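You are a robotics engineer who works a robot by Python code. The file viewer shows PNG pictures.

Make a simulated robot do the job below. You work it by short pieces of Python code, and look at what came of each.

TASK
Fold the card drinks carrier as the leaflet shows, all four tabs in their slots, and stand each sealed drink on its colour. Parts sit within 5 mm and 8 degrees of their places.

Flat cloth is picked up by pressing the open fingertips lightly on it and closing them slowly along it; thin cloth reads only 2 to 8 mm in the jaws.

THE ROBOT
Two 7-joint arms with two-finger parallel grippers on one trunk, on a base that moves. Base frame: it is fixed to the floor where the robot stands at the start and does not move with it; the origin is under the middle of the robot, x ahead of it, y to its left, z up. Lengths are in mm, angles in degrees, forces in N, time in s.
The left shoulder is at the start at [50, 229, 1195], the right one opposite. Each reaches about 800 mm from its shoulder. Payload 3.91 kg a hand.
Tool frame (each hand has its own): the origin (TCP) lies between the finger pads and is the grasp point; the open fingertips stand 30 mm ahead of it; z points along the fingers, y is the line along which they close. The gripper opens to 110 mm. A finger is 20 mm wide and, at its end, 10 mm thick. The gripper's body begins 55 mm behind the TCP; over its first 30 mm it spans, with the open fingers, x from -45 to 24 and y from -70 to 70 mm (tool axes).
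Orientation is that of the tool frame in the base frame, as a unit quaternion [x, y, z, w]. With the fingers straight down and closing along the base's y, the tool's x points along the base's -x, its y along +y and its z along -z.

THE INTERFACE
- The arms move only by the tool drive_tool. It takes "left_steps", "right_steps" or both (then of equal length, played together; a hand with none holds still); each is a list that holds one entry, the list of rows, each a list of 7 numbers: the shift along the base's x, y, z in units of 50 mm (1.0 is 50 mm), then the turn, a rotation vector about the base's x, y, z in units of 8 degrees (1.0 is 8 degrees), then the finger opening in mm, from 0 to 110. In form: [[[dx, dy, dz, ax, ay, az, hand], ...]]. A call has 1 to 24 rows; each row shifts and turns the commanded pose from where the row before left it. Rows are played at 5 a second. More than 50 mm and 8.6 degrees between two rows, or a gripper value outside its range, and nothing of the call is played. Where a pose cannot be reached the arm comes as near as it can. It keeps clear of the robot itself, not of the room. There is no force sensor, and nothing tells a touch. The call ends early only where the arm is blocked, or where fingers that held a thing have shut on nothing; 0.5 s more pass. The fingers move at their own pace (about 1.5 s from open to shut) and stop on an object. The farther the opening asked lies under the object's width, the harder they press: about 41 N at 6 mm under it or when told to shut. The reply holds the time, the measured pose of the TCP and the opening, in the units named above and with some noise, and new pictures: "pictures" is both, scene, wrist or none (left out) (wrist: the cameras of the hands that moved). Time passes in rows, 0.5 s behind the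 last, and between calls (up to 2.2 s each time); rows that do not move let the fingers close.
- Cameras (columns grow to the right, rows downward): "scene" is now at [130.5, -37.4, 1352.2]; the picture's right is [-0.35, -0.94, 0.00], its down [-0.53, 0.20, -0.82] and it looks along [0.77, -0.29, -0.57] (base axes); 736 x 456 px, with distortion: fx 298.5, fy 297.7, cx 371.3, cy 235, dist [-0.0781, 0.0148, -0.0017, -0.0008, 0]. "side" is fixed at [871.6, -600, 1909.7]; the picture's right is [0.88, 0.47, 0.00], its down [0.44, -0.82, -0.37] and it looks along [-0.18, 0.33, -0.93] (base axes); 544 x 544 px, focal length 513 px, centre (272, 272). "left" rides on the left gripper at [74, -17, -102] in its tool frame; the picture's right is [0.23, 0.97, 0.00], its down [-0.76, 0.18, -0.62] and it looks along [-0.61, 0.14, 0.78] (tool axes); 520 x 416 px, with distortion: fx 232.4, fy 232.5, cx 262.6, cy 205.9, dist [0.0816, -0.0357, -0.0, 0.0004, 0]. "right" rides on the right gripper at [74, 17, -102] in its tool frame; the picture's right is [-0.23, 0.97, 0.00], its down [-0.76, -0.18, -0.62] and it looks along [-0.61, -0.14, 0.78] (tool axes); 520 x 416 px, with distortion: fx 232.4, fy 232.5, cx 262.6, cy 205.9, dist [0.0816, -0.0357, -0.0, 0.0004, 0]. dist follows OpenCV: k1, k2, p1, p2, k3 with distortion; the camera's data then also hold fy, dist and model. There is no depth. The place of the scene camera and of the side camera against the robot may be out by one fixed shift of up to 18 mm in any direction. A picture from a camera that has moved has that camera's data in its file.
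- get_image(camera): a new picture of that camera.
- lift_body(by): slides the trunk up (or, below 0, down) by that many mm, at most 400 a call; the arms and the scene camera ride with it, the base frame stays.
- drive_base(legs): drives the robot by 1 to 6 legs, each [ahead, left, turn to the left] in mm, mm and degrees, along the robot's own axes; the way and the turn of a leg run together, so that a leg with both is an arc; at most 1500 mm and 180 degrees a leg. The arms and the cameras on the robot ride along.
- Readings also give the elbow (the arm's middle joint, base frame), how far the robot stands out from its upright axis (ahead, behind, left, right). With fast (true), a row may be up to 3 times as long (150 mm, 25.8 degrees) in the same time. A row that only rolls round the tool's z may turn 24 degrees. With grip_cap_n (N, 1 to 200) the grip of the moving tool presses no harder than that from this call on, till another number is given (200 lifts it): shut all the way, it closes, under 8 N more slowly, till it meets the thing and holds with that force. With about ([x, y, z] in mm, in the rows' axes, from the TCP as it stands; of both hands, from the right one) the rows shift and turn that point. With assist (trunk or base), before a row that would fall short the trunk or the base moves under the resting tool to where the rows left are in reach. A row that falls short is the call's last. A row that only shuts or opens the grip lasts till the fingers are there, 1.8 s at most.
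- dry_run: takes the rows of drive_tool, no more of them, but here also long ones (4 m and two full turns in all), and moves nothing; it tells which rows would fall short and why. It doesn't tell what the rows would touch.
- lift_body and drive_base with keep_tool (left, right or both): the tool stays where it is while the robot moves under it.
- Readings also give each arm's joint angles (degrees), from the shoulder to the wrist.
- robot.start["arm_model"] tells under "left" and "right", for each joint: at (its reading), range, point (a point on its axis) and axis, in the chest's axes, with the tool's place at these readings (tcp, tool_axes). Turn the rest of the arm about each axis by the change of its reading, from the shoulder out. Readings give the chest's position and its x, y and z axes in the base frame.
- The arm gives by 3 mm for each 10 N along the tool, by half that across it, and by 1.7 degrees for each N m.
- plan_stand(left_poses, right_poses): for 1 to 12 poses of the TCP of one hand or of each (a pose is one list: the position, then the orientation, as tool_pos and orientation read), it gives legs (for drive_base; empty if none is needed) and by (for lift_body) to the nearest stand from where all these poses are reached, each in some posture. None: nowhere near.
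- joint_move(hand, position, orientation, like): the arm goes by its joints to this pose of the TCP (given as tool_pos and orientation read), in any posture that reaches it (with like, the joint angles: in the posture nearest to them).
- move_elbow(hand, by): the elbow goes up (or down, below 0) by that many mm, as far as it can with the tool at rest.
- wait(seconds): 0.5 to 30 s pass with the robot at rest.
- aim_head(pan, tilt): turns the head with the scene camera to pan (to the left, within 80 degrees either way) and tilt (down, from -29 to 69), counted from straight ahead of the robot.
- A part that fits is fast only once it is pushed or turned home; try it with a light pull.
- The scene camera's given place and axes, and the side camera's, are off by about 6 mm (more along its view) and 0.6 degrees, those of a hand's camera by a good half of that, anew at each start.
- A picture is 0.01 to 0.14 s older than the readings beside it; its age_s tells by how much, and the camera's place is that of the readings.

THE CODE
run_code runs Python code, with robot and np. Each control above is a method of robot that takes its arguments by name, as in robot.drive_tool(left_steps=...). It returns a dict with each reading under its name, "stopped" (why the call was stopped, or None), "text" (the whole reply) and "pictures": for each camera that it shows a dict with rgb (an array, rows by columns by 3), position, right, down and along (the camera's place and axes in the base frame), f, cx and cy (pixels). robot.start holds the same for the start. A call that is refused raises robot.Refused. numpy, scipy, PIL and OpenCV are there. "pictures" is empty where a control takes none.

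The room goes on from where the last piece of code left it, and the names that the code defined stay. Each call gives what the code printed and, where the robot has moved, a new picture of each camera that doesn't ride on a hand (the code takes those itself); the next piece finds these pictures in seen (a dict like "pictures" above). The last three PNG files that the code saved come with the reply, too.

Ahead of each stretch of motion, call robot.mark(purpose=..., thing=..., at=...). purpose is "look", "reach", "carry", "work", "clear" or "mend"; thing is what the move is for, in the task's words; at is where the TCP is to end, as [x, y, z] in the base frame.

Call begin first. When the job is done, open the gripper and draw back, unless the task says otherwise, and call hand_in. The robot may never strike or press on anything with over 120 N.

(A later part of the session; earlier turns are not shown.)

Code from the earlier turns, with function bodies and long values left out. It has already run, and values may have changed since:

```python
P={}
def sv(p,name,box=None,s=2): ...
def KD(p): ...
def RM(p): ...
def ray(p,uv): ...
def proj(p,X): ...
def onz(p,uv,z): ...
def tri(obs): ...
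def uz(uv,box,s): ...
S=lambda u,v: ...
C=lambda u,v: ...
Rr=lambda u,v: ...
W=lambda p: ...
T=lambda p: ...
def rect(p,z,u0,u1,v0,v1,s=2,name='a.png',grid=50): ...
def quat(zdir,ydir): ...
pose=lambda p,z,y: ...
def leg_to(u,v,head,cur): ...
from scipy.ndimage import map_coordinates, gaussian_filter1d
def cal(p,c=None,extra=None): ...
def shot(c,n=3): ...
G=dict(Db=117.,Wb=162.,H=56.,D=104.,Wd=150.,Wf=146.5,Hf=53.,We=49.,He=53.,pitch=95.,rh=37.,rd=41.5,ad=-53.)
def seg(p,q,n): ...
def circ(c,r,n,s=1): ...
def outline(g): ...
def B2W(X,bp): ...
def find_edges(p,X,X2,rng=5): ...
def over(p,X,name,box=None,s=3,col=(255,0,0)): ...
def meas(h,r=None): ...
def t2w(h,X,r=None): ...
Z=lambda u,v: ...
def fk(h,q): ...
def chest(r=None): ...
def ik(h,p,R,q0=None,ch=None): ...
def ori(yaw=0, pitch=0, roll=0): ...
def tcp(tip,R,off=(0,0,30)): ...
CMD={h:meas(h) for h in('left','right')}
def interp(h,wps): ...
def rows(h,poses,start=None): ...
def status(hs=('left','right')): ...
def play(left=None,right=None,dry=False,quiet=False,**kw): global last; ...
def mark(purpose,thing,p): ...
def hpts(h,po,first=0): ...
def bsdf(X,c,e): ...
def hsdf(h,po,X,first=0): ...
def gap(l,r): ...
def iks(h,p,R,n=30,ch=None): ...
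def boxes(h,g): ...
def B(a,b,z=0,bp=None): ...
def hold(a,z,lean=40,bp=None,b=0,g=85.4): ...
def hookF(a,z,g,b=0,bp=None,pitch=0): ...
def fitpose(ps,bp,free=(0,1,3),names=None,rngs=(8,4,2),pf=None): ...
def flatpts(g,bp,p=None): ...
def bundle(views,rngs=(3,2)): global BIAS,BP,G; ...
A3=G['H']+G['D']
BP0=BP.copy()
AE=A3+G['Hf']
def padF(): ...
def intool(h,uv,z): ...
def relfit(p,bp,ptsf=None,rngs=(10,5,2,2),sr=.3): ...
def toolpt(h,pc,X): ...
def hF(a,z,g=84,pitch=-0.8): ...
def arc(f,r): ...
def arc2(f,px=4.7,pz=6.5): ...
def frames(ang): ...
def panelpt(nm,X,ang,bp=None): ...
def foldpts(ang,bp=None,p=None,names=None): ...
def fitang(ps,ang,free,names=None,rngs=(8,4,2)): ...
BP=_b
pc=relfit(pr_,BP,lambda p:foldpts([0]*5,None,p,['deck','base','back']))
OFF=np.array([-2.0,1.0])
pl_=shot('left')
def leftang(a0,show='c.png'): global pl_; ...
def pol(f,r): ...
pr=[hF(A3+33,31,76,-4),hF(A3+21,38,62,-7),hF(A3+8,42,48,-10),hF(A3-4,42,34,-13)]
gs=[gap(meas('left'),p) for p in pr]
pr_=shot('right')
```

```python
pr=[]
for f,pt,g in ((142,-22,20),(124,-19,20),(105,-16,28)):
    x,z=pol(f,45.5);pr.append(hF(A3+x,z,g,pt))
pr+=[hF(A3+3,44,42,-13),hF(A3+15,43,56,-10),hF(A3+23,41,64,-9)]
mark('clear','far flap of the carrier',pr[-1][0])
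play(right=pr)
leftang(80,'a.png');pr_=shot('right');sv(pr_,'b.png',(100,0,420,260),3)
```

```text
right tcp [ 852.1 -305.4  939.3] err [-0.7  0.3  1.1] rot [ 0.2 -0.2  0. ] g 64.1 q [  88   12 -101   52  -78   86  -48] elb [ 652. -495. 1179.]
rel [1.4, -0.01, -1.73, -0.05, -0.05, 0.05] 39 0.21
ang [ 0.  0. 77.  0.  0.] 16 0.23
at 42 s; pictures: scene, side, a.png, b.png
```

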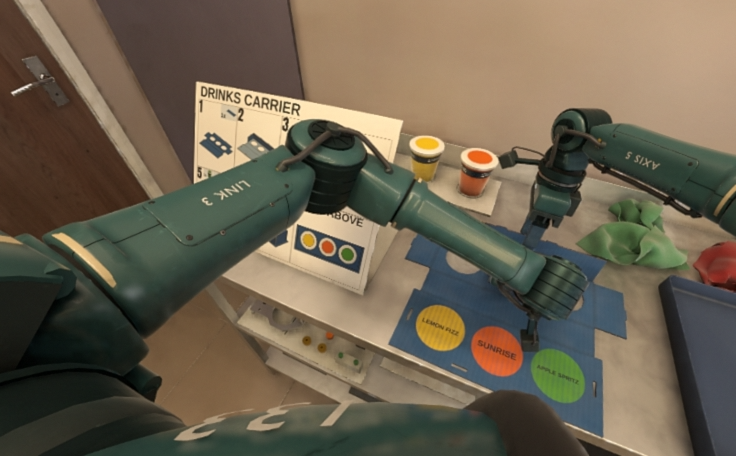

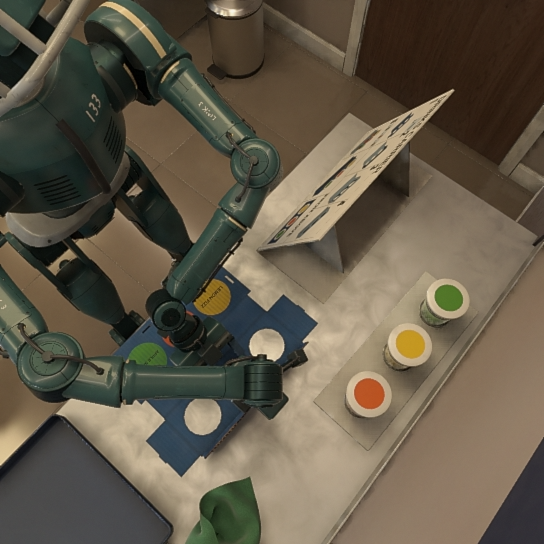

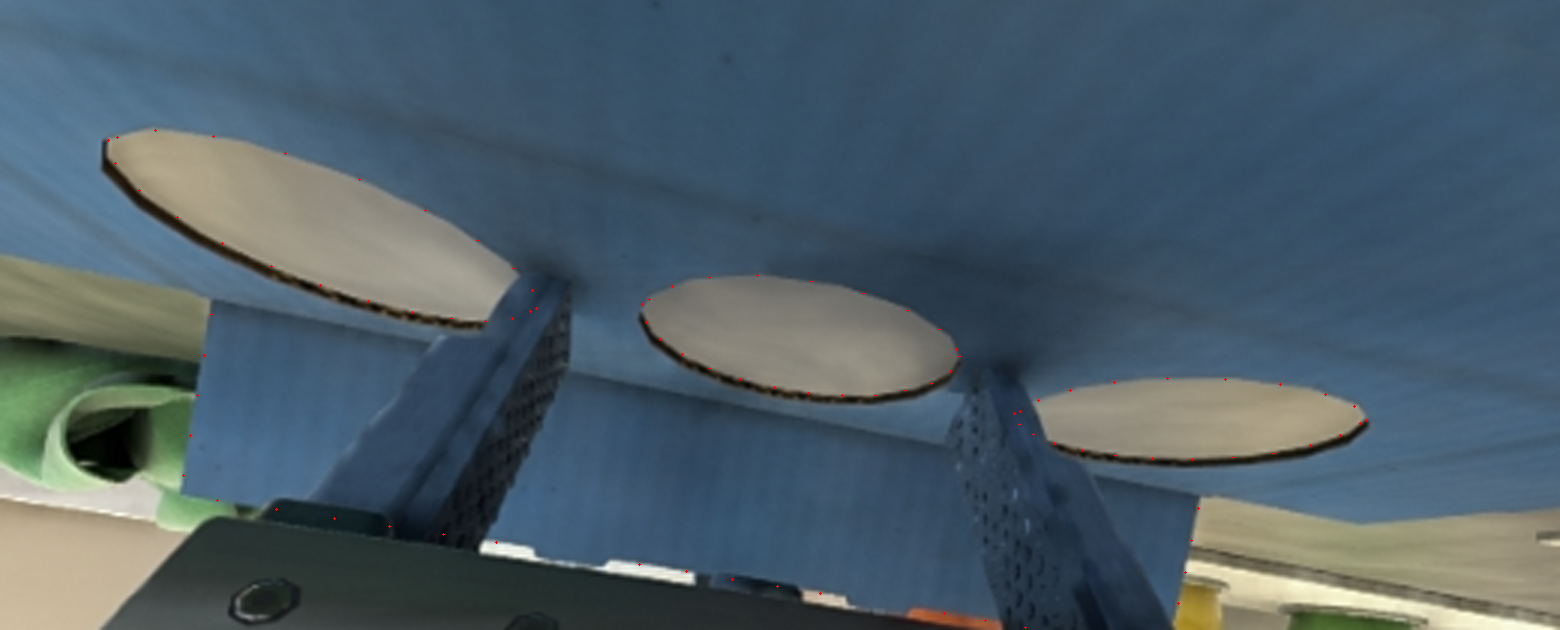

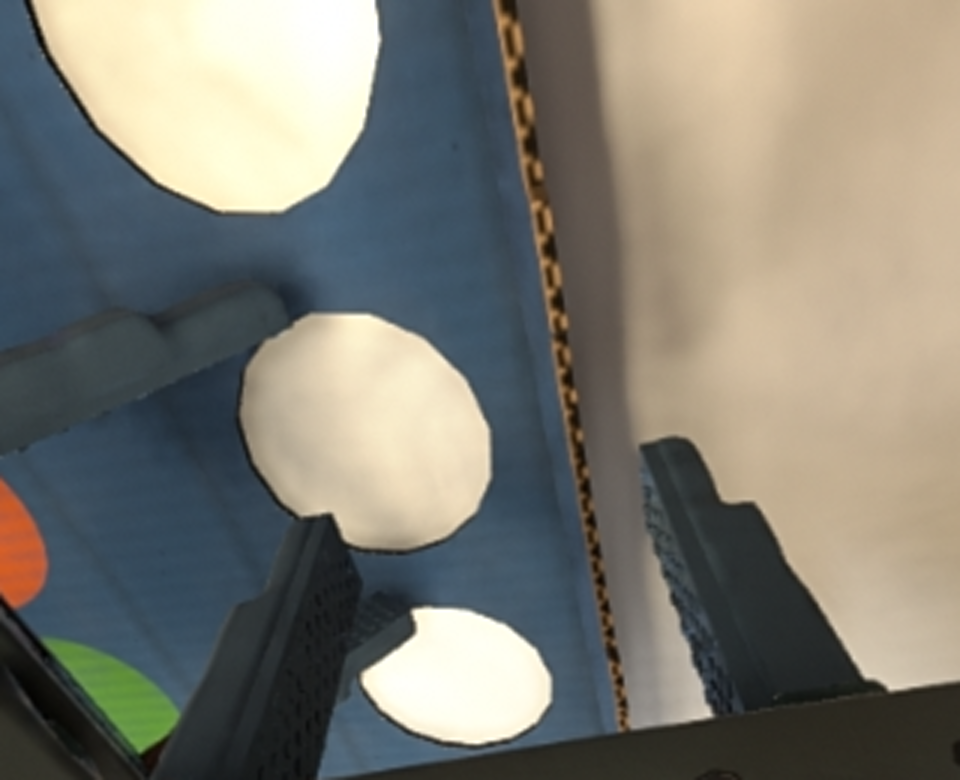

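```python
p,R,g=CMD['left'];Rl=ori(BP[3],40)
pl=interp('left',[(p+[-3,0,8],Rl,g,2),(p+[-12,6.5,8],Rl,g,1),(p+[-12,6.5,0.5],Rl,g,2)])
pr=[CMD['right']]*3+[hF(A3+16,42,56,-10),hF(A3+7,43,46,-11),hF(A3-4,42,34,-13)]
for f,pt in ((110,-15),(125,-17),(140,-19),(154,-20),(166,-20),(175,-20),(180,-20)):
    x,z=pol(f,44.5);pr.append(hF(A3+x,z,20,pt))
gs=[gap(pl[-1],p) for p in pr];print(gs)
assert min(gs)>3
mark('work','far flap of the carrier',pr[-1][0])
play(left=pl,right=pr)
leftang(175,'a.png');pr_=shot('right');sv(pr_,'b.png',(100,0,420,260),3)
```

```text
[37.1, 37.1, 37.1, 38.7, 40.3, 43.0, 47.0, 39.3, 31.3, 22.7, 14.6, 9.3, 6.7]
left tcp [ 769.  -301.7  891.1] err [-0.2  1.2  5.2] rot [-0.3 -0.5  0.1] g 84.9 q [  81   -2 -110   88 -141   75  -77] elb [ 631.  -19. 1142.]
right tcp [ 812.6 -305.   902.7] err [-0.5  0.1  9.7] rot [ 0.1 -0.3 -0.3] g 19.1 q [  82   11 -101   50  -74   90  -49] elb [ 649. -485. 1155.]
rel [0.43, 0.09, -0.71, -0.13, -0.04, -0.07] 40 0.23
ang [  0.    0.  170.9   0.    0. ] 16 0.31
at 45 s; pictures: scene, side, a.png, b.png
```

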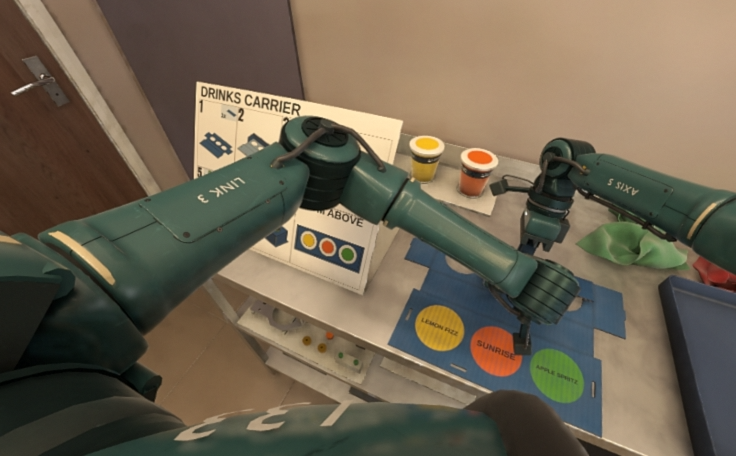

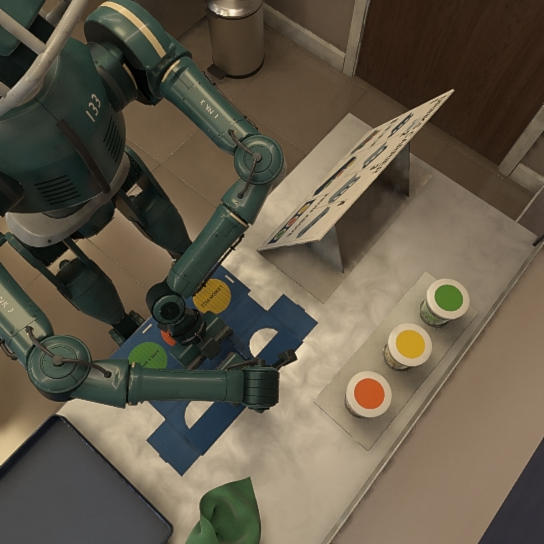

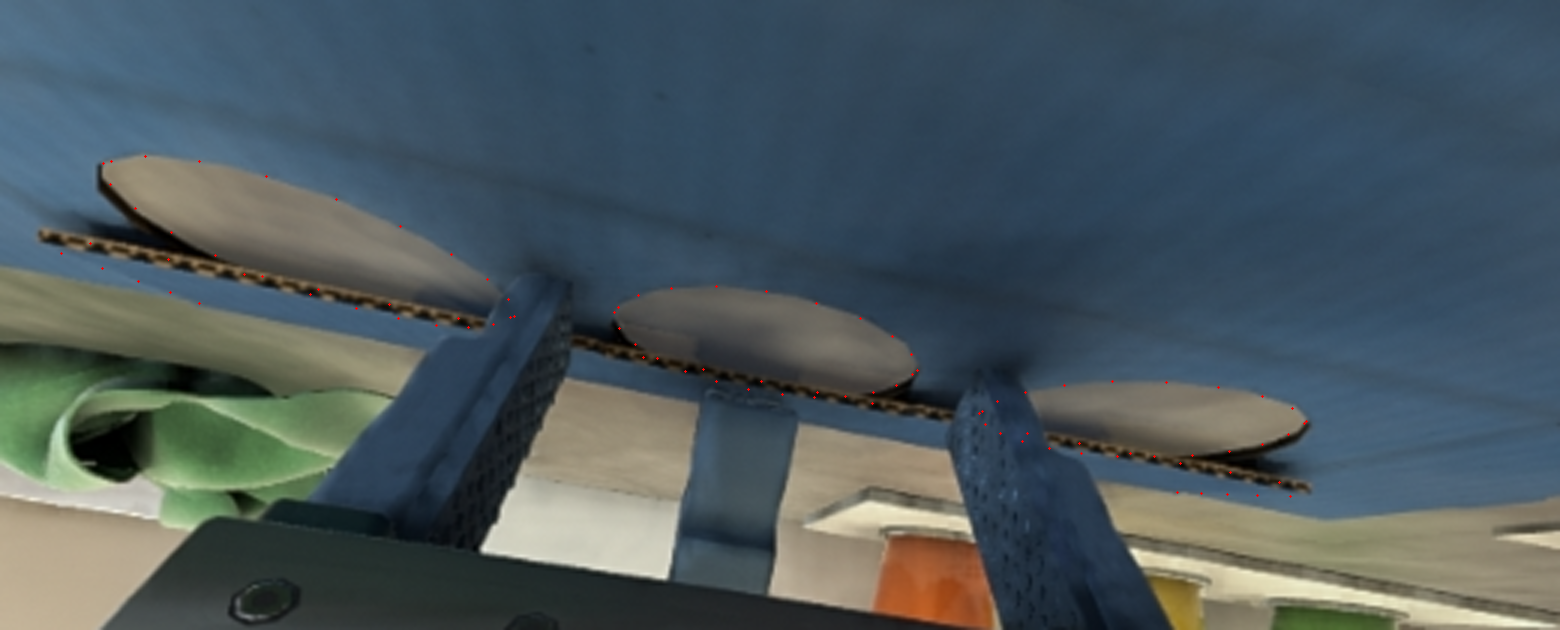

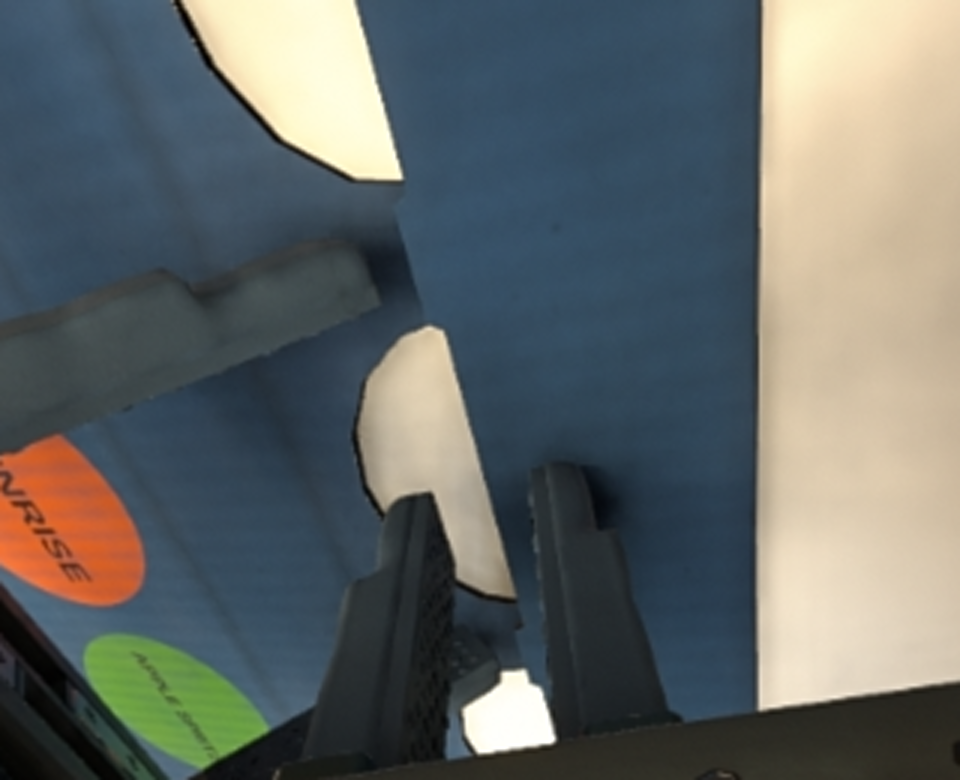

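```python
last=robot.wait(seconds=3);status(['right']);leftang(171,'c.png');P['flat171']=pl_
pr=[]
for f,pt,g in ((164,-20,20),(145,-19,20),(125,-17,20),(105,-15,28)):
    x,z=pol(f,45.5);pr.append(hF(A3+x,z,g,pt))
pr+=[hF(A3+3,45,42,-12),hF(A3+13,48,56,-9),hF(A3+18,62,66,-6)]
mark('clear','far flap of the carrier',pr[-1][0])
play(right=pr)
leftang(86,'a.png');pr_=shot('right');sv(pr_,'b.png',(100,0,420,260),3)
```

```text
right tcp [ 812.7 -304.9  902.7] err [-0.4  0.3  9.7] rot [ 0.1 -0.4 -0.2] g 19.2 q [  82   11 -101   50  -74   91  -48] elb [ 649. -485. 1155.]
rel [0.27, 0.1, -0.78, -0.14, -0.0, -0.04] 38 0.24
ang [  0.    0.  170.9   0.    0. ] 16 0.26
right tcp [ 844.2 -305.4  959.9] err [-0.8  0.2  2. ] rot [-0.2  0.1  0.2] g 65.8 q [  92   15 -103   61  -78   84  -43] elb [ 649. -511. 1196.]
rel [-0.84, -1.08, -0.91, -0.04, 0.01, 0.01] 37 0.21
ang [ 0.   0.  98.8  0.   0. ] 17 0.03
at 50 s; pictures: scene, side, c.png, a.png, b.png
```

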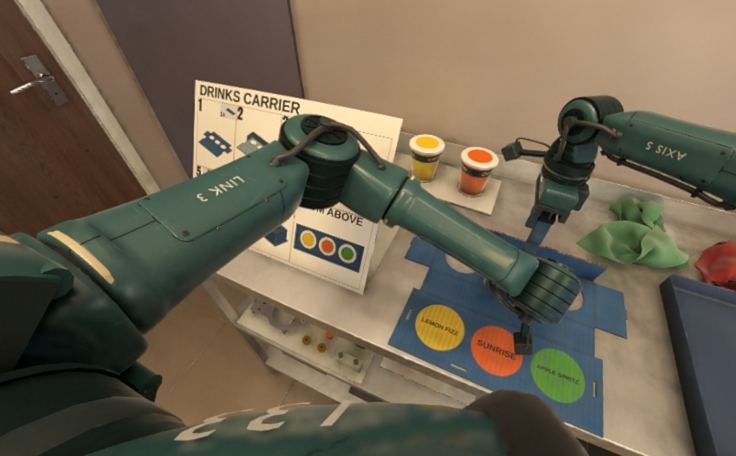

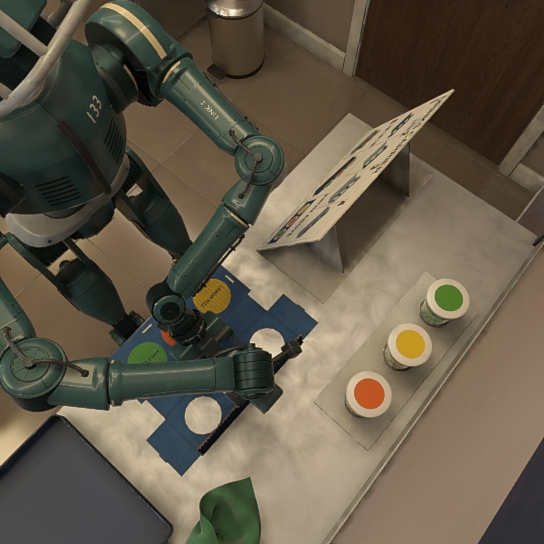

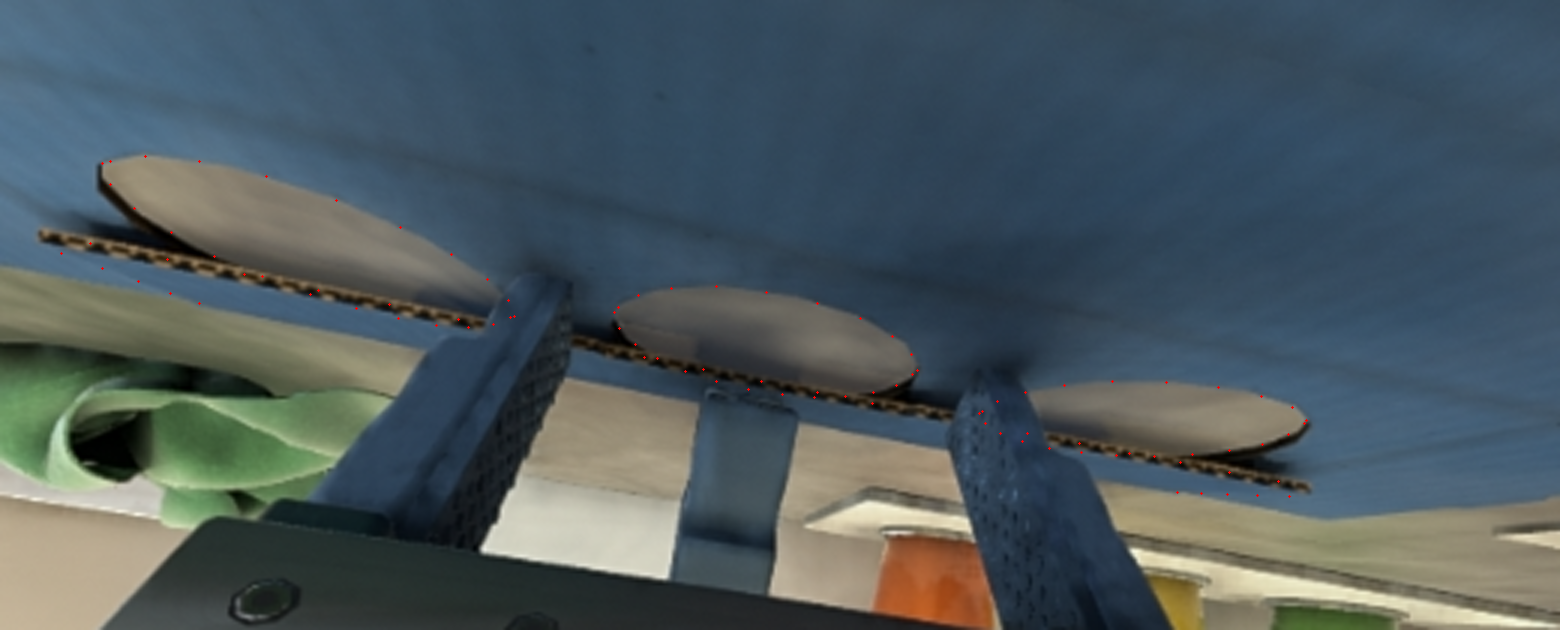

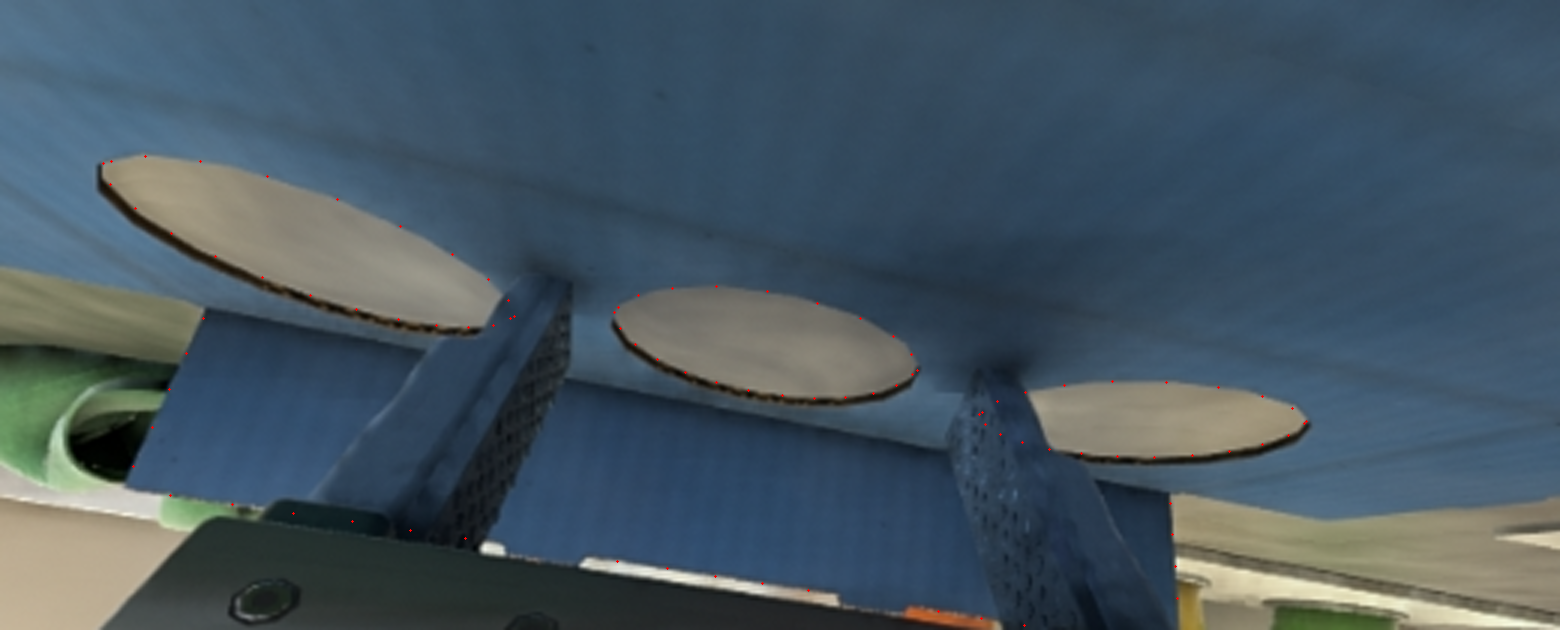

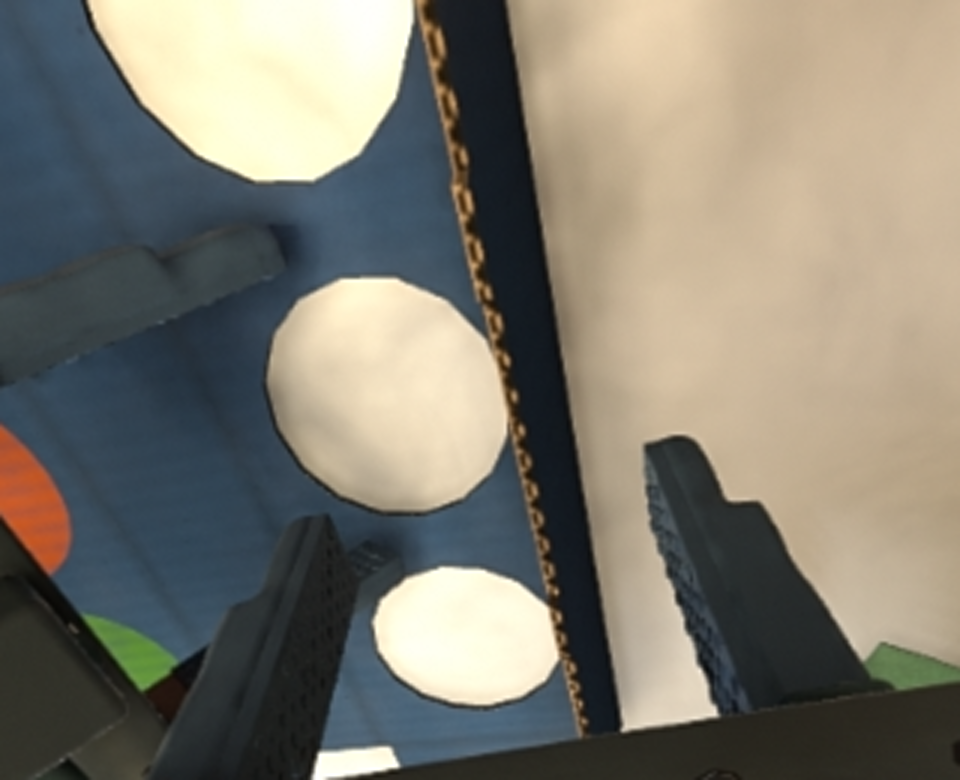

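```python
last=robot.wait(seconds=4);leftang(97,'a.png');print(last['clock'])
```

```text
rel [-0.89, -1.02, -0.92, -0.04, 0.02, 0.01] 37 0.19
ang [ 0.   0.  98.6  0.   0. ] 17 0.03
54.0
at 54 s; pictures: scene, side, a.png
```

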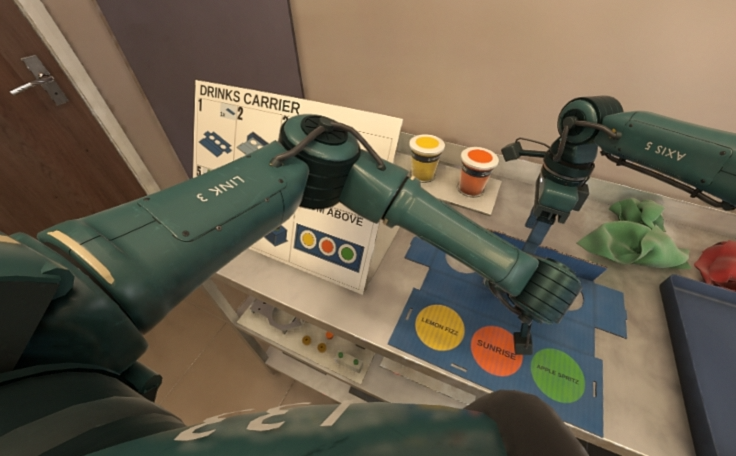

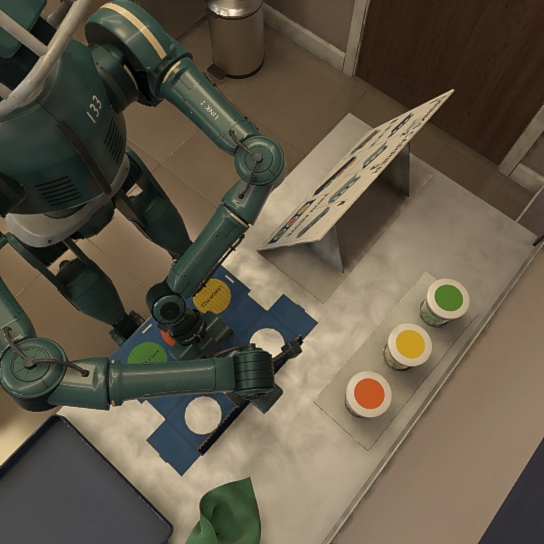

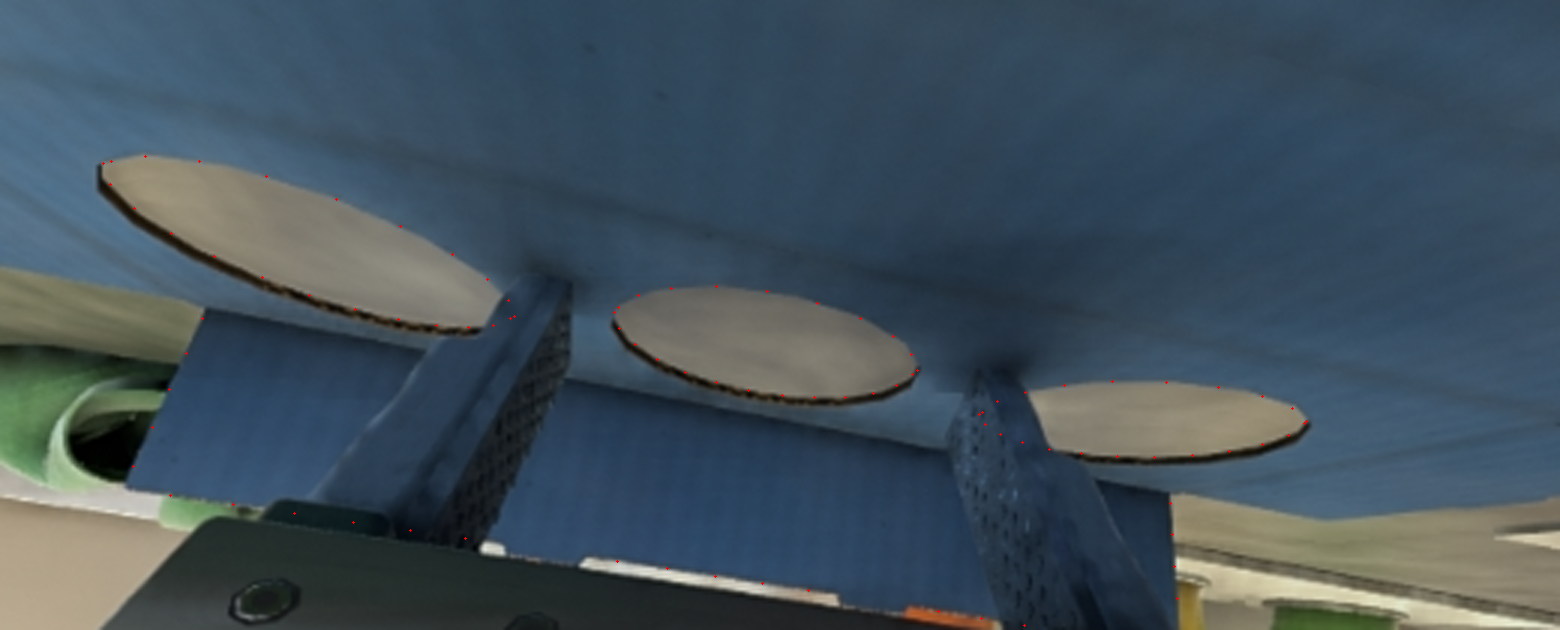

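```python
def hN(a,z,g,pitch=0):
    R=ori(-90+BP[3],pitch);return (tcp(B(a+OFF[0],0,z+OFF[1]),R,(0,-g/2,30)),R,g)
def unfold(f,start=True):
    pr=[hN(A3-32,58,54,-4),hN(A3-17,46,42,-2)] if start else []
    for t in np.linspace(0,1,max(3,int((95-f)/14)+2)):
        x,z=pol(95+(f-95)*t,45);pr.append(hN(A3+x,z,30,10*t))
    return pr
pr=unfold(61);print([gap(meas('left'),p) for p in pr])
mark('mend','far flap of the carrier',pr[-1][0])
play(right=pr);leftang(63,'c.png')
pr=[hN(A3+10,44,30,7),hN(A3-3,45,30,3),hN(A3-13,45,30,0)]
mark('clear','far flap of the carrier',pr[-1][0])
play(right=pr);leftang(92,'a.png')
```

```text
[42.2, 45.1, 46.1, 48.1, 49.7, 51.2]
right tcp [ 888.6 -305.6  934.2] err [0.5 0.6 1.3] rot [-0.   0.1  0.1] g 29.8 q [  90   15 -106   63  -90   70  -38] elb [ 651. -514. 1188.]
rel [-0.81, -1.1, -0.76, -0.05, 0.01, 0.01] 38 0.19
ang [ 0.   0.  58.2  0.   0. ] 14 0.01
right tcp [ 858.5 -305.6  938.7] err [-0.2  0.2  1.1] rot [ 0.1 -0.2  0.1] g 29.9 q [  90   16 -104   63  -83   77  -41] elb [ 648. -515. 1190.]
rel [-0.83, -1.16, -0.93, -0.1, 0.01, 0.01] 38 0.23
ang [ 0.   0.  79.4  0.   0. ] 16 0.22
at 57 s; pictures: scene, side, c.png, a.png
```

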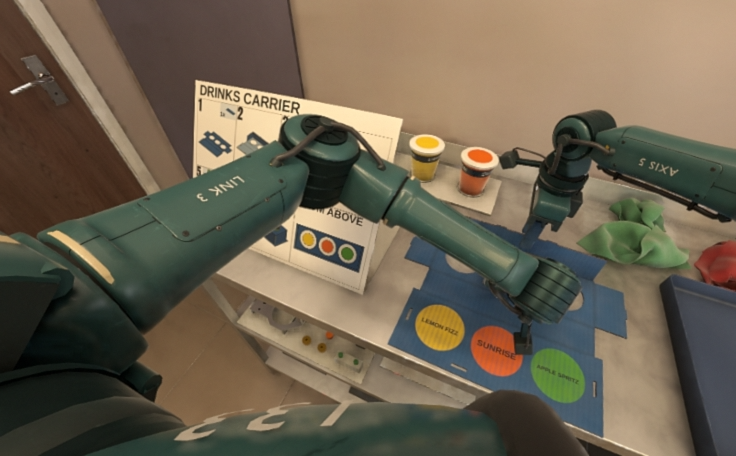

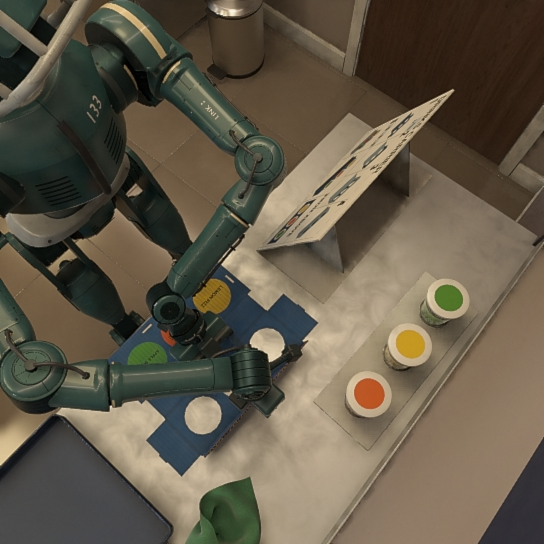

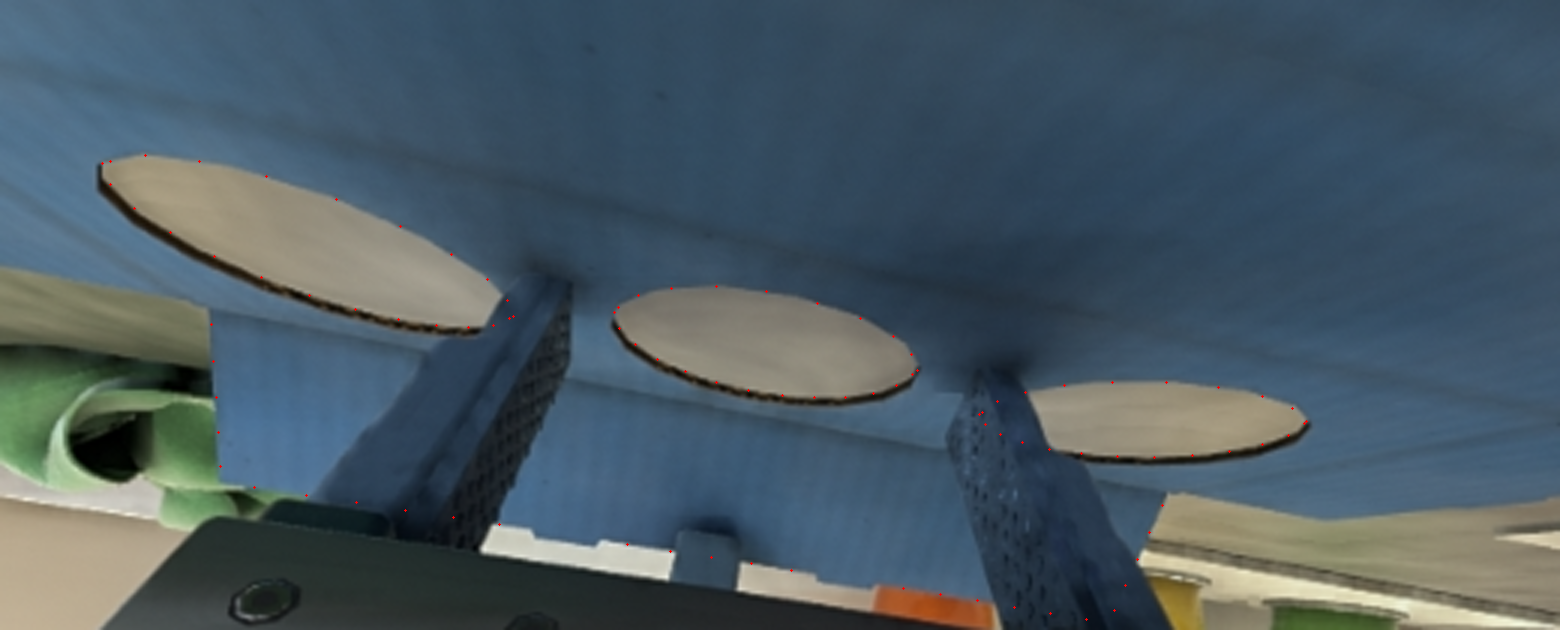

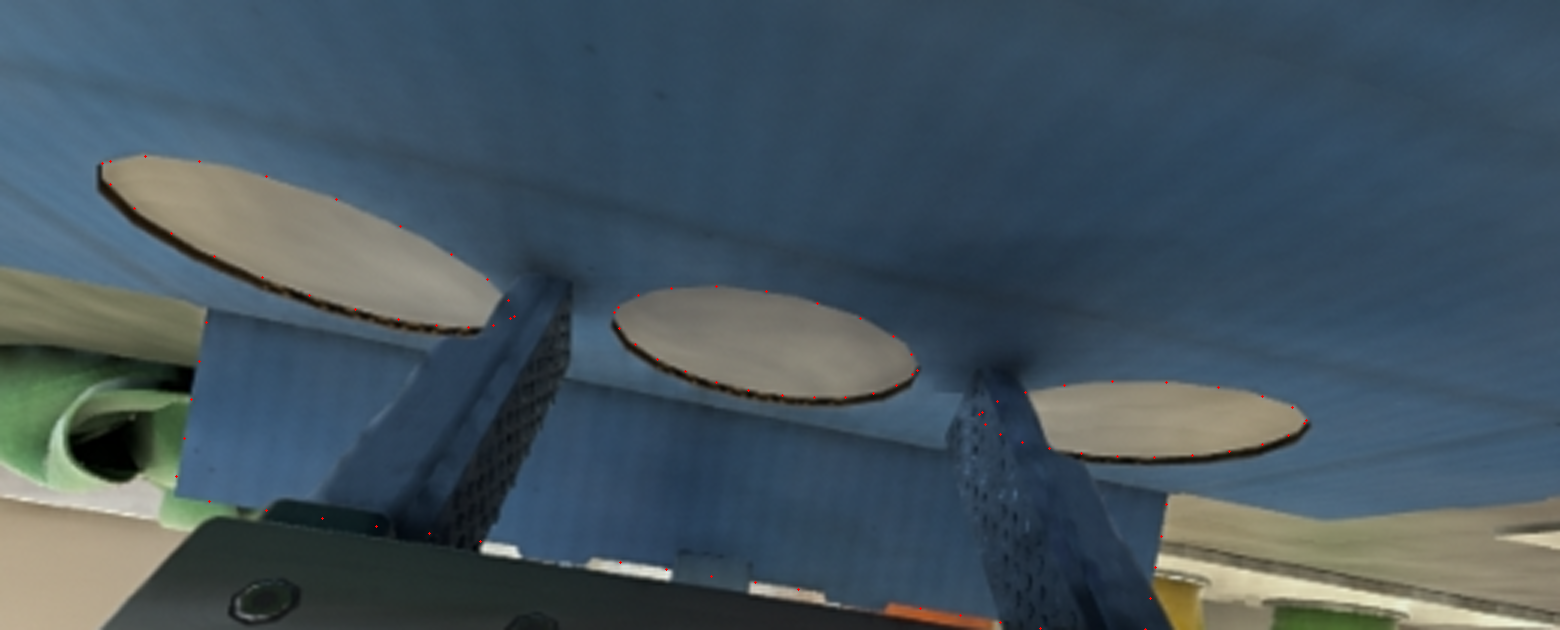

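```python
pr=[hF(A3+8,45,26,0),hF(A3+1,45,22,0),hF(A3-1,45,22,0)]
mark('work','far flap of the carrier',pr[-1][0])
play(right=pr);leftang(90,'c.png')
pr=[hF(A3+7,48,30,0),hF(A3+13,48,36,0)]
mark('clear','far flap of the carrier',pr[-1][0])
play(right=pr);leftang(86,'a.png')
```

```text
right tcp [ 845.4 -305.8  937.7] err [ 0.6 -0.1  0.1] rot [ 0.2 -0.3 -0.1] g 22.2 q [  91   18 -105   68  -84   77  -38] elb [ 647. -523. 1193.]
rel [-0.96, -1.15, -0.86, -0.09, 0.03, 0.02] 38 0.21
ang [ 0.   0.  92.5  0.   0. ] 15 0.27
right tcp [ 852.1 -306.   940.9] err [ 0.3 -0.2  0.3] rot [-0.1  0.1 -0.1] g 35.8 q [  91   17 -104   65  -83   78  -39] elb [ 647. -517. 1194.]
rel [-0.83, -1.14, -0.93, -0.09, 0.0, 0.02] 37 0.2
ang [ 0.   0.  92.6  0.   0. ] 16 0.25
at 58 s; pictures: scene, side, c.png, a.png
```

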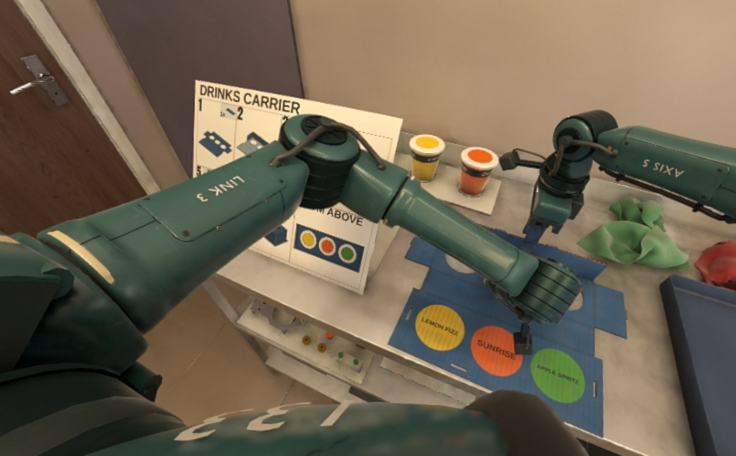

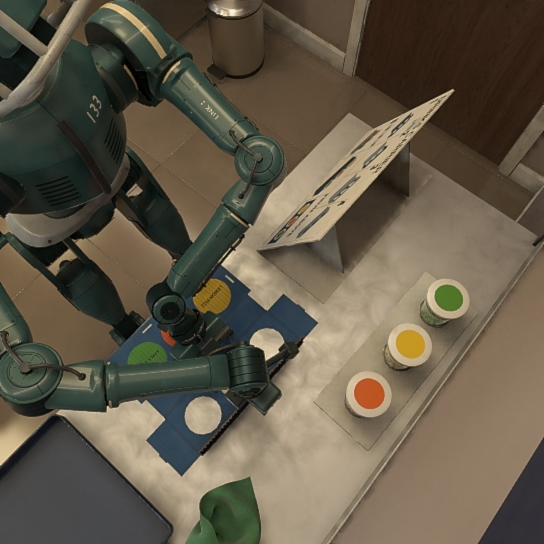

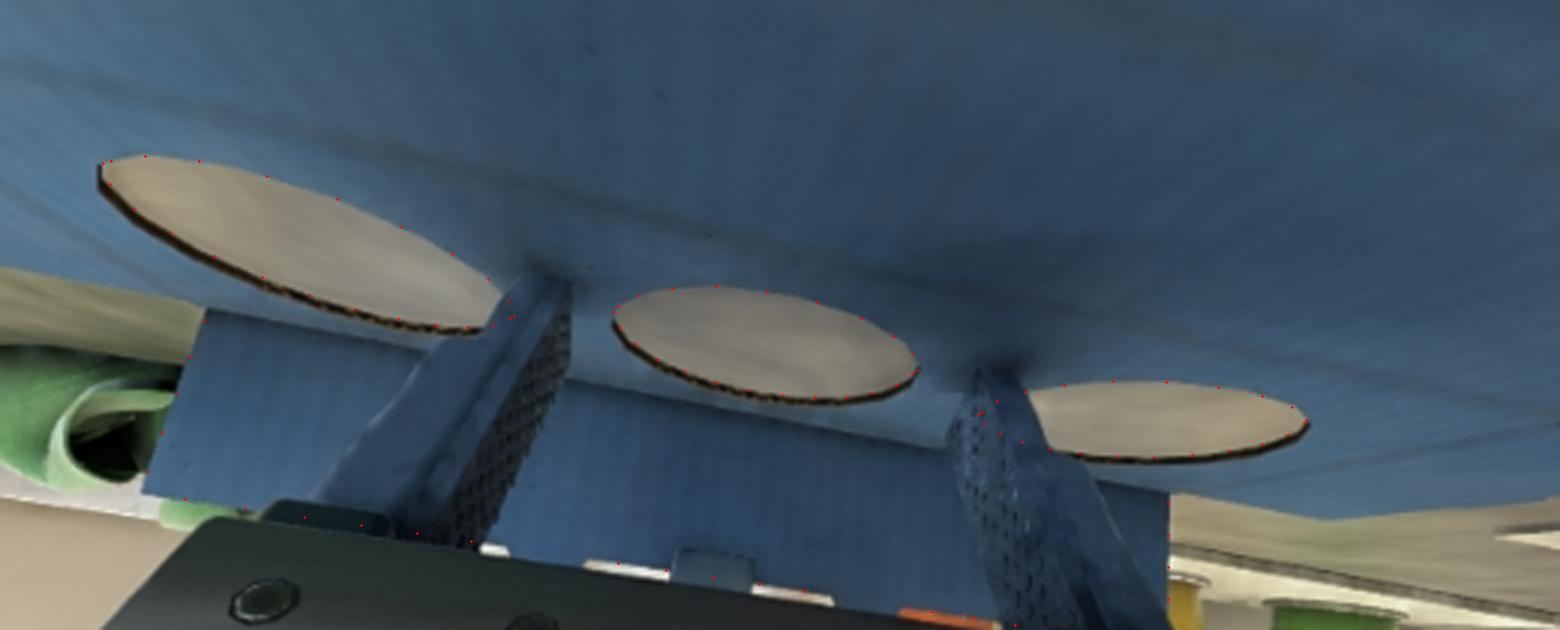

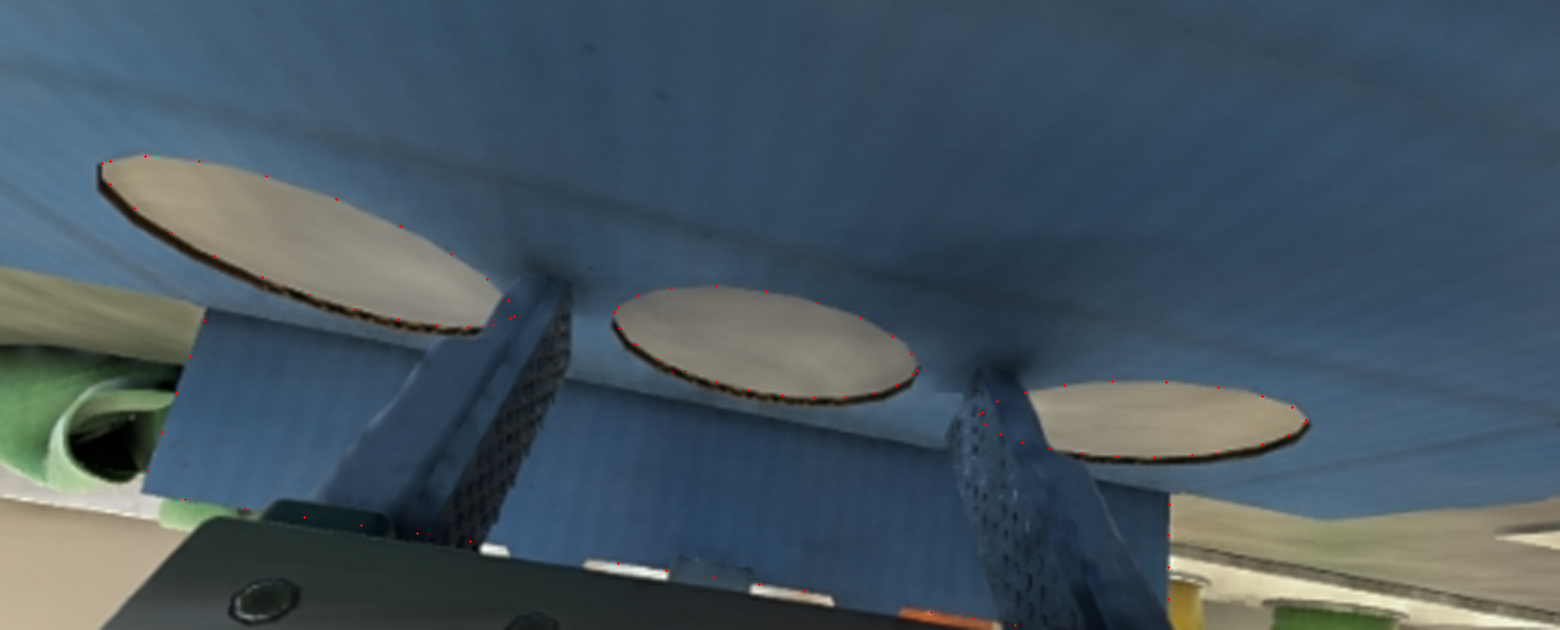

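```python
def prof(p,X):
    q=proj(p,X);return np.stack([map_coordinates(p['rgb'][...,k].astype(float),[q[:,1],q[:,0]],order=1) for k in range(3)],1)
def line_c(p,bp,axis,c,span,others,dark=False,z=0):
    s=np.arange(c-span,c+span,.1);f=0
    for o in others:
        X=np.stack([s,np.full_like(s,o),np.full_like(s,z)] if axis==0 else [np.full_like(s,o),s,np.full_like(s,z)],1);f=f+prof(p,B2W(X,bp)).sum(1)
    f=f-np.interp(s,[s[0],s[-1]],[f[:8].mean(),f[-8:].mean()])
    if dark:f=-f
    m=s[f>f.max()/2];return round((m[0]+m[-1])/2,2),round(m[-1]-m[0],2)
for v in ('left1','side1','right1'):
    q=relfit(P[v],BP0,rngs=(4,2))
    print(' front slots',line_c(q,BP0,0,-106,7,np.arange(40,56,2)),line_c(q,BP0,0,-106,7,-np.arange(40,56,2)),line_c(q,BP0,1,47.6,18,[-106]))
    print(' end slots',line_c(q,BP0,1,150,7,np.arange(-60,-45,2)),line_c(q,BP0,1,-150,7,np.arange(-60,-45,2)),line_c(q,BP0,0,-53,18,[150]),line_c(q,BP0,0,-53,18,[-150]))
    print(' creases',[line_c(q,BP0,0,c,7,np.arange(-20,100,2),True) for c in (0,55,160.4)],line_c(q,BP0,1,150,7,np.arange(65,150,2),True))
pr_=shot('right');pc=relfit(pr_,BP,lambda p:foldpts([0]*5,None,p,['deck']))
over(pc,W(np.vstack([panelpt('front',[[AE,b,z] for b in range(-100,100,5) for z in (0,-2.5)],[0,0,92.6,0,0])])),'a.png',(200,0,360,260),5)
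```

```text
rel [0.06, -0.13, -1.93, -0.09, -0.04, -0.03] 216 0.01
 front slots (np.float64(-105.6), np.float64(3.6)) (np.float64(-105.55), np.float64(3.7)) (np.float64(48.05), np.float64(23.5))
 end slots (np.float64(149.85), np.float64(3.3)) (np.float64(-149.1), np.float64(2.0)) (np.float64(-53.1), np.float64(22.4)) (np.float64(-50.05), np.float64(15.1))
 creases [(np.float64(0.1), np.float64(6.4)), (np.float64(55.35), np.float64(6.5)), (np.float64(160.55), np.float64(6.7))] (np.float64(150.8), np.float64(6.4))
rel [-0.38, -0.7, -2.64, 0.0, 0.02, -0.01] 255 0.22
 front slots (np.float64(-104.85), np.float64(4.7)) (np.float64(-104.9), np.float64(4.6)) (np.float64(47.85), np.float64(23.9))
 end slots (np.float64(150.2), np.float64(4.8)) (np.float64(-150.4), np.float64(4.8)) (np.float64(-52.2), np.float64(24.4)) (np.float64(-52.35), np.float64(23.9))
 creases [(np.float64(-0.05), np.float64(6.1)), (np.float64(55.15), np.float64(6.3)), (np.float64(160.55), np.float64(6.5))] (np.float64(150.85), np.float64(6.3))
rel [0.18, 0.82, -1.6, -0.08, -0.03, 0.13] 141 0.04
Traceback (most recent call last):
  File "code43", line 13, in <module>
    print(' front slots',line_c(q,BP0,0,-106,7,np.arange(40,56,2)),line_c(q,BP0,0,-106,7,-np.arange(40,56,2)),line_c(q,BP0,1,47.6,18,[-106]))
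                         ~~~~~~^^^^^^^^^^^^^^^^^^^^^^^^^^^^^^^^^^^
  File "code43", line 10, in line_c
    m=s[f>f.max()/2];return round((m[0]+m[-1])/2,2),round(m[-1]-m[0],2)
                                   ~^^^
IndexError: index 0 is out of bounds for axis 0 with size 0
at 58 s; pictures: none, as the robot has not moved
```

```python
def edgeang(pc,nm,a0,span=8,along=None,ang0=(0,0,0,0,0),bp=None):
    # angle at which the model's cut edge lies on the brown band
    i={'front':2,'endL':3,'endR':4}[nm];fs=np.arange(a0-span,a0+span,.1);o=[]
    if nm=='front': X=[[AE,b,-1.25] for b in (along if along is not None else np.r_[15:35:2,60:90:2])]
    else: X=[[a,(1 if nm=='endL' else -1)*(G['Wd']+G['He']),-1.25] for a in (along if along is not None else np.r_[62:95:2,122:155:2])]
    for f in fs:
        a=list(ang0);a[i]=f;c=prof(pc,W(panelpt(nm,X,a,bp)));o.append(c.mean(0))
    o=np.array(o);sc=(o[:,0]-o[:,2])/(o.sum(1)+10);m=fs[sc>sc.max()-.35*(sc.max()-max(sc[0],sc[-1]))]
    print('edge angle',round((m[0]+m[-1])/2,1),'width',round(m[-1]-m[0],1),np.round(sc[::10],2).tolist());return (m[0]+m[-1])/2
pr_=shot('right');pc=relfit(pr_,BP,lambda p:foldpts([0]*5,None,p,['deck']))
f=edgeang(pc,'front',92);print(toolpt('right',pc,[[0,-18,30]])-BP[:3],A3+13-36)
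over(pc,W(np.vstack([panelpt('front',[[AE,b,z] for b in range(-100,100,5) for z in (0,-2.5)],[0,0,f,0,0])])),'a.png',(200,0,360,260),4)
```

```text
rel [2.49, 0.41, -2.24, 0.05, -0.0, 0.02] 44 0.19
edge angle 91.5 width 1.4 [0.07, 0.05, -0.04, -0.09, -0.1, -0.03, 0.15, 0.24, 0.25, 0.12, -0.06, -0.12, -0.12, -0.12, -0.1, -0.05]
[[138.5  -3.1  51.3]] 137.42773300951688
at 58 s; pictures: a.png
```

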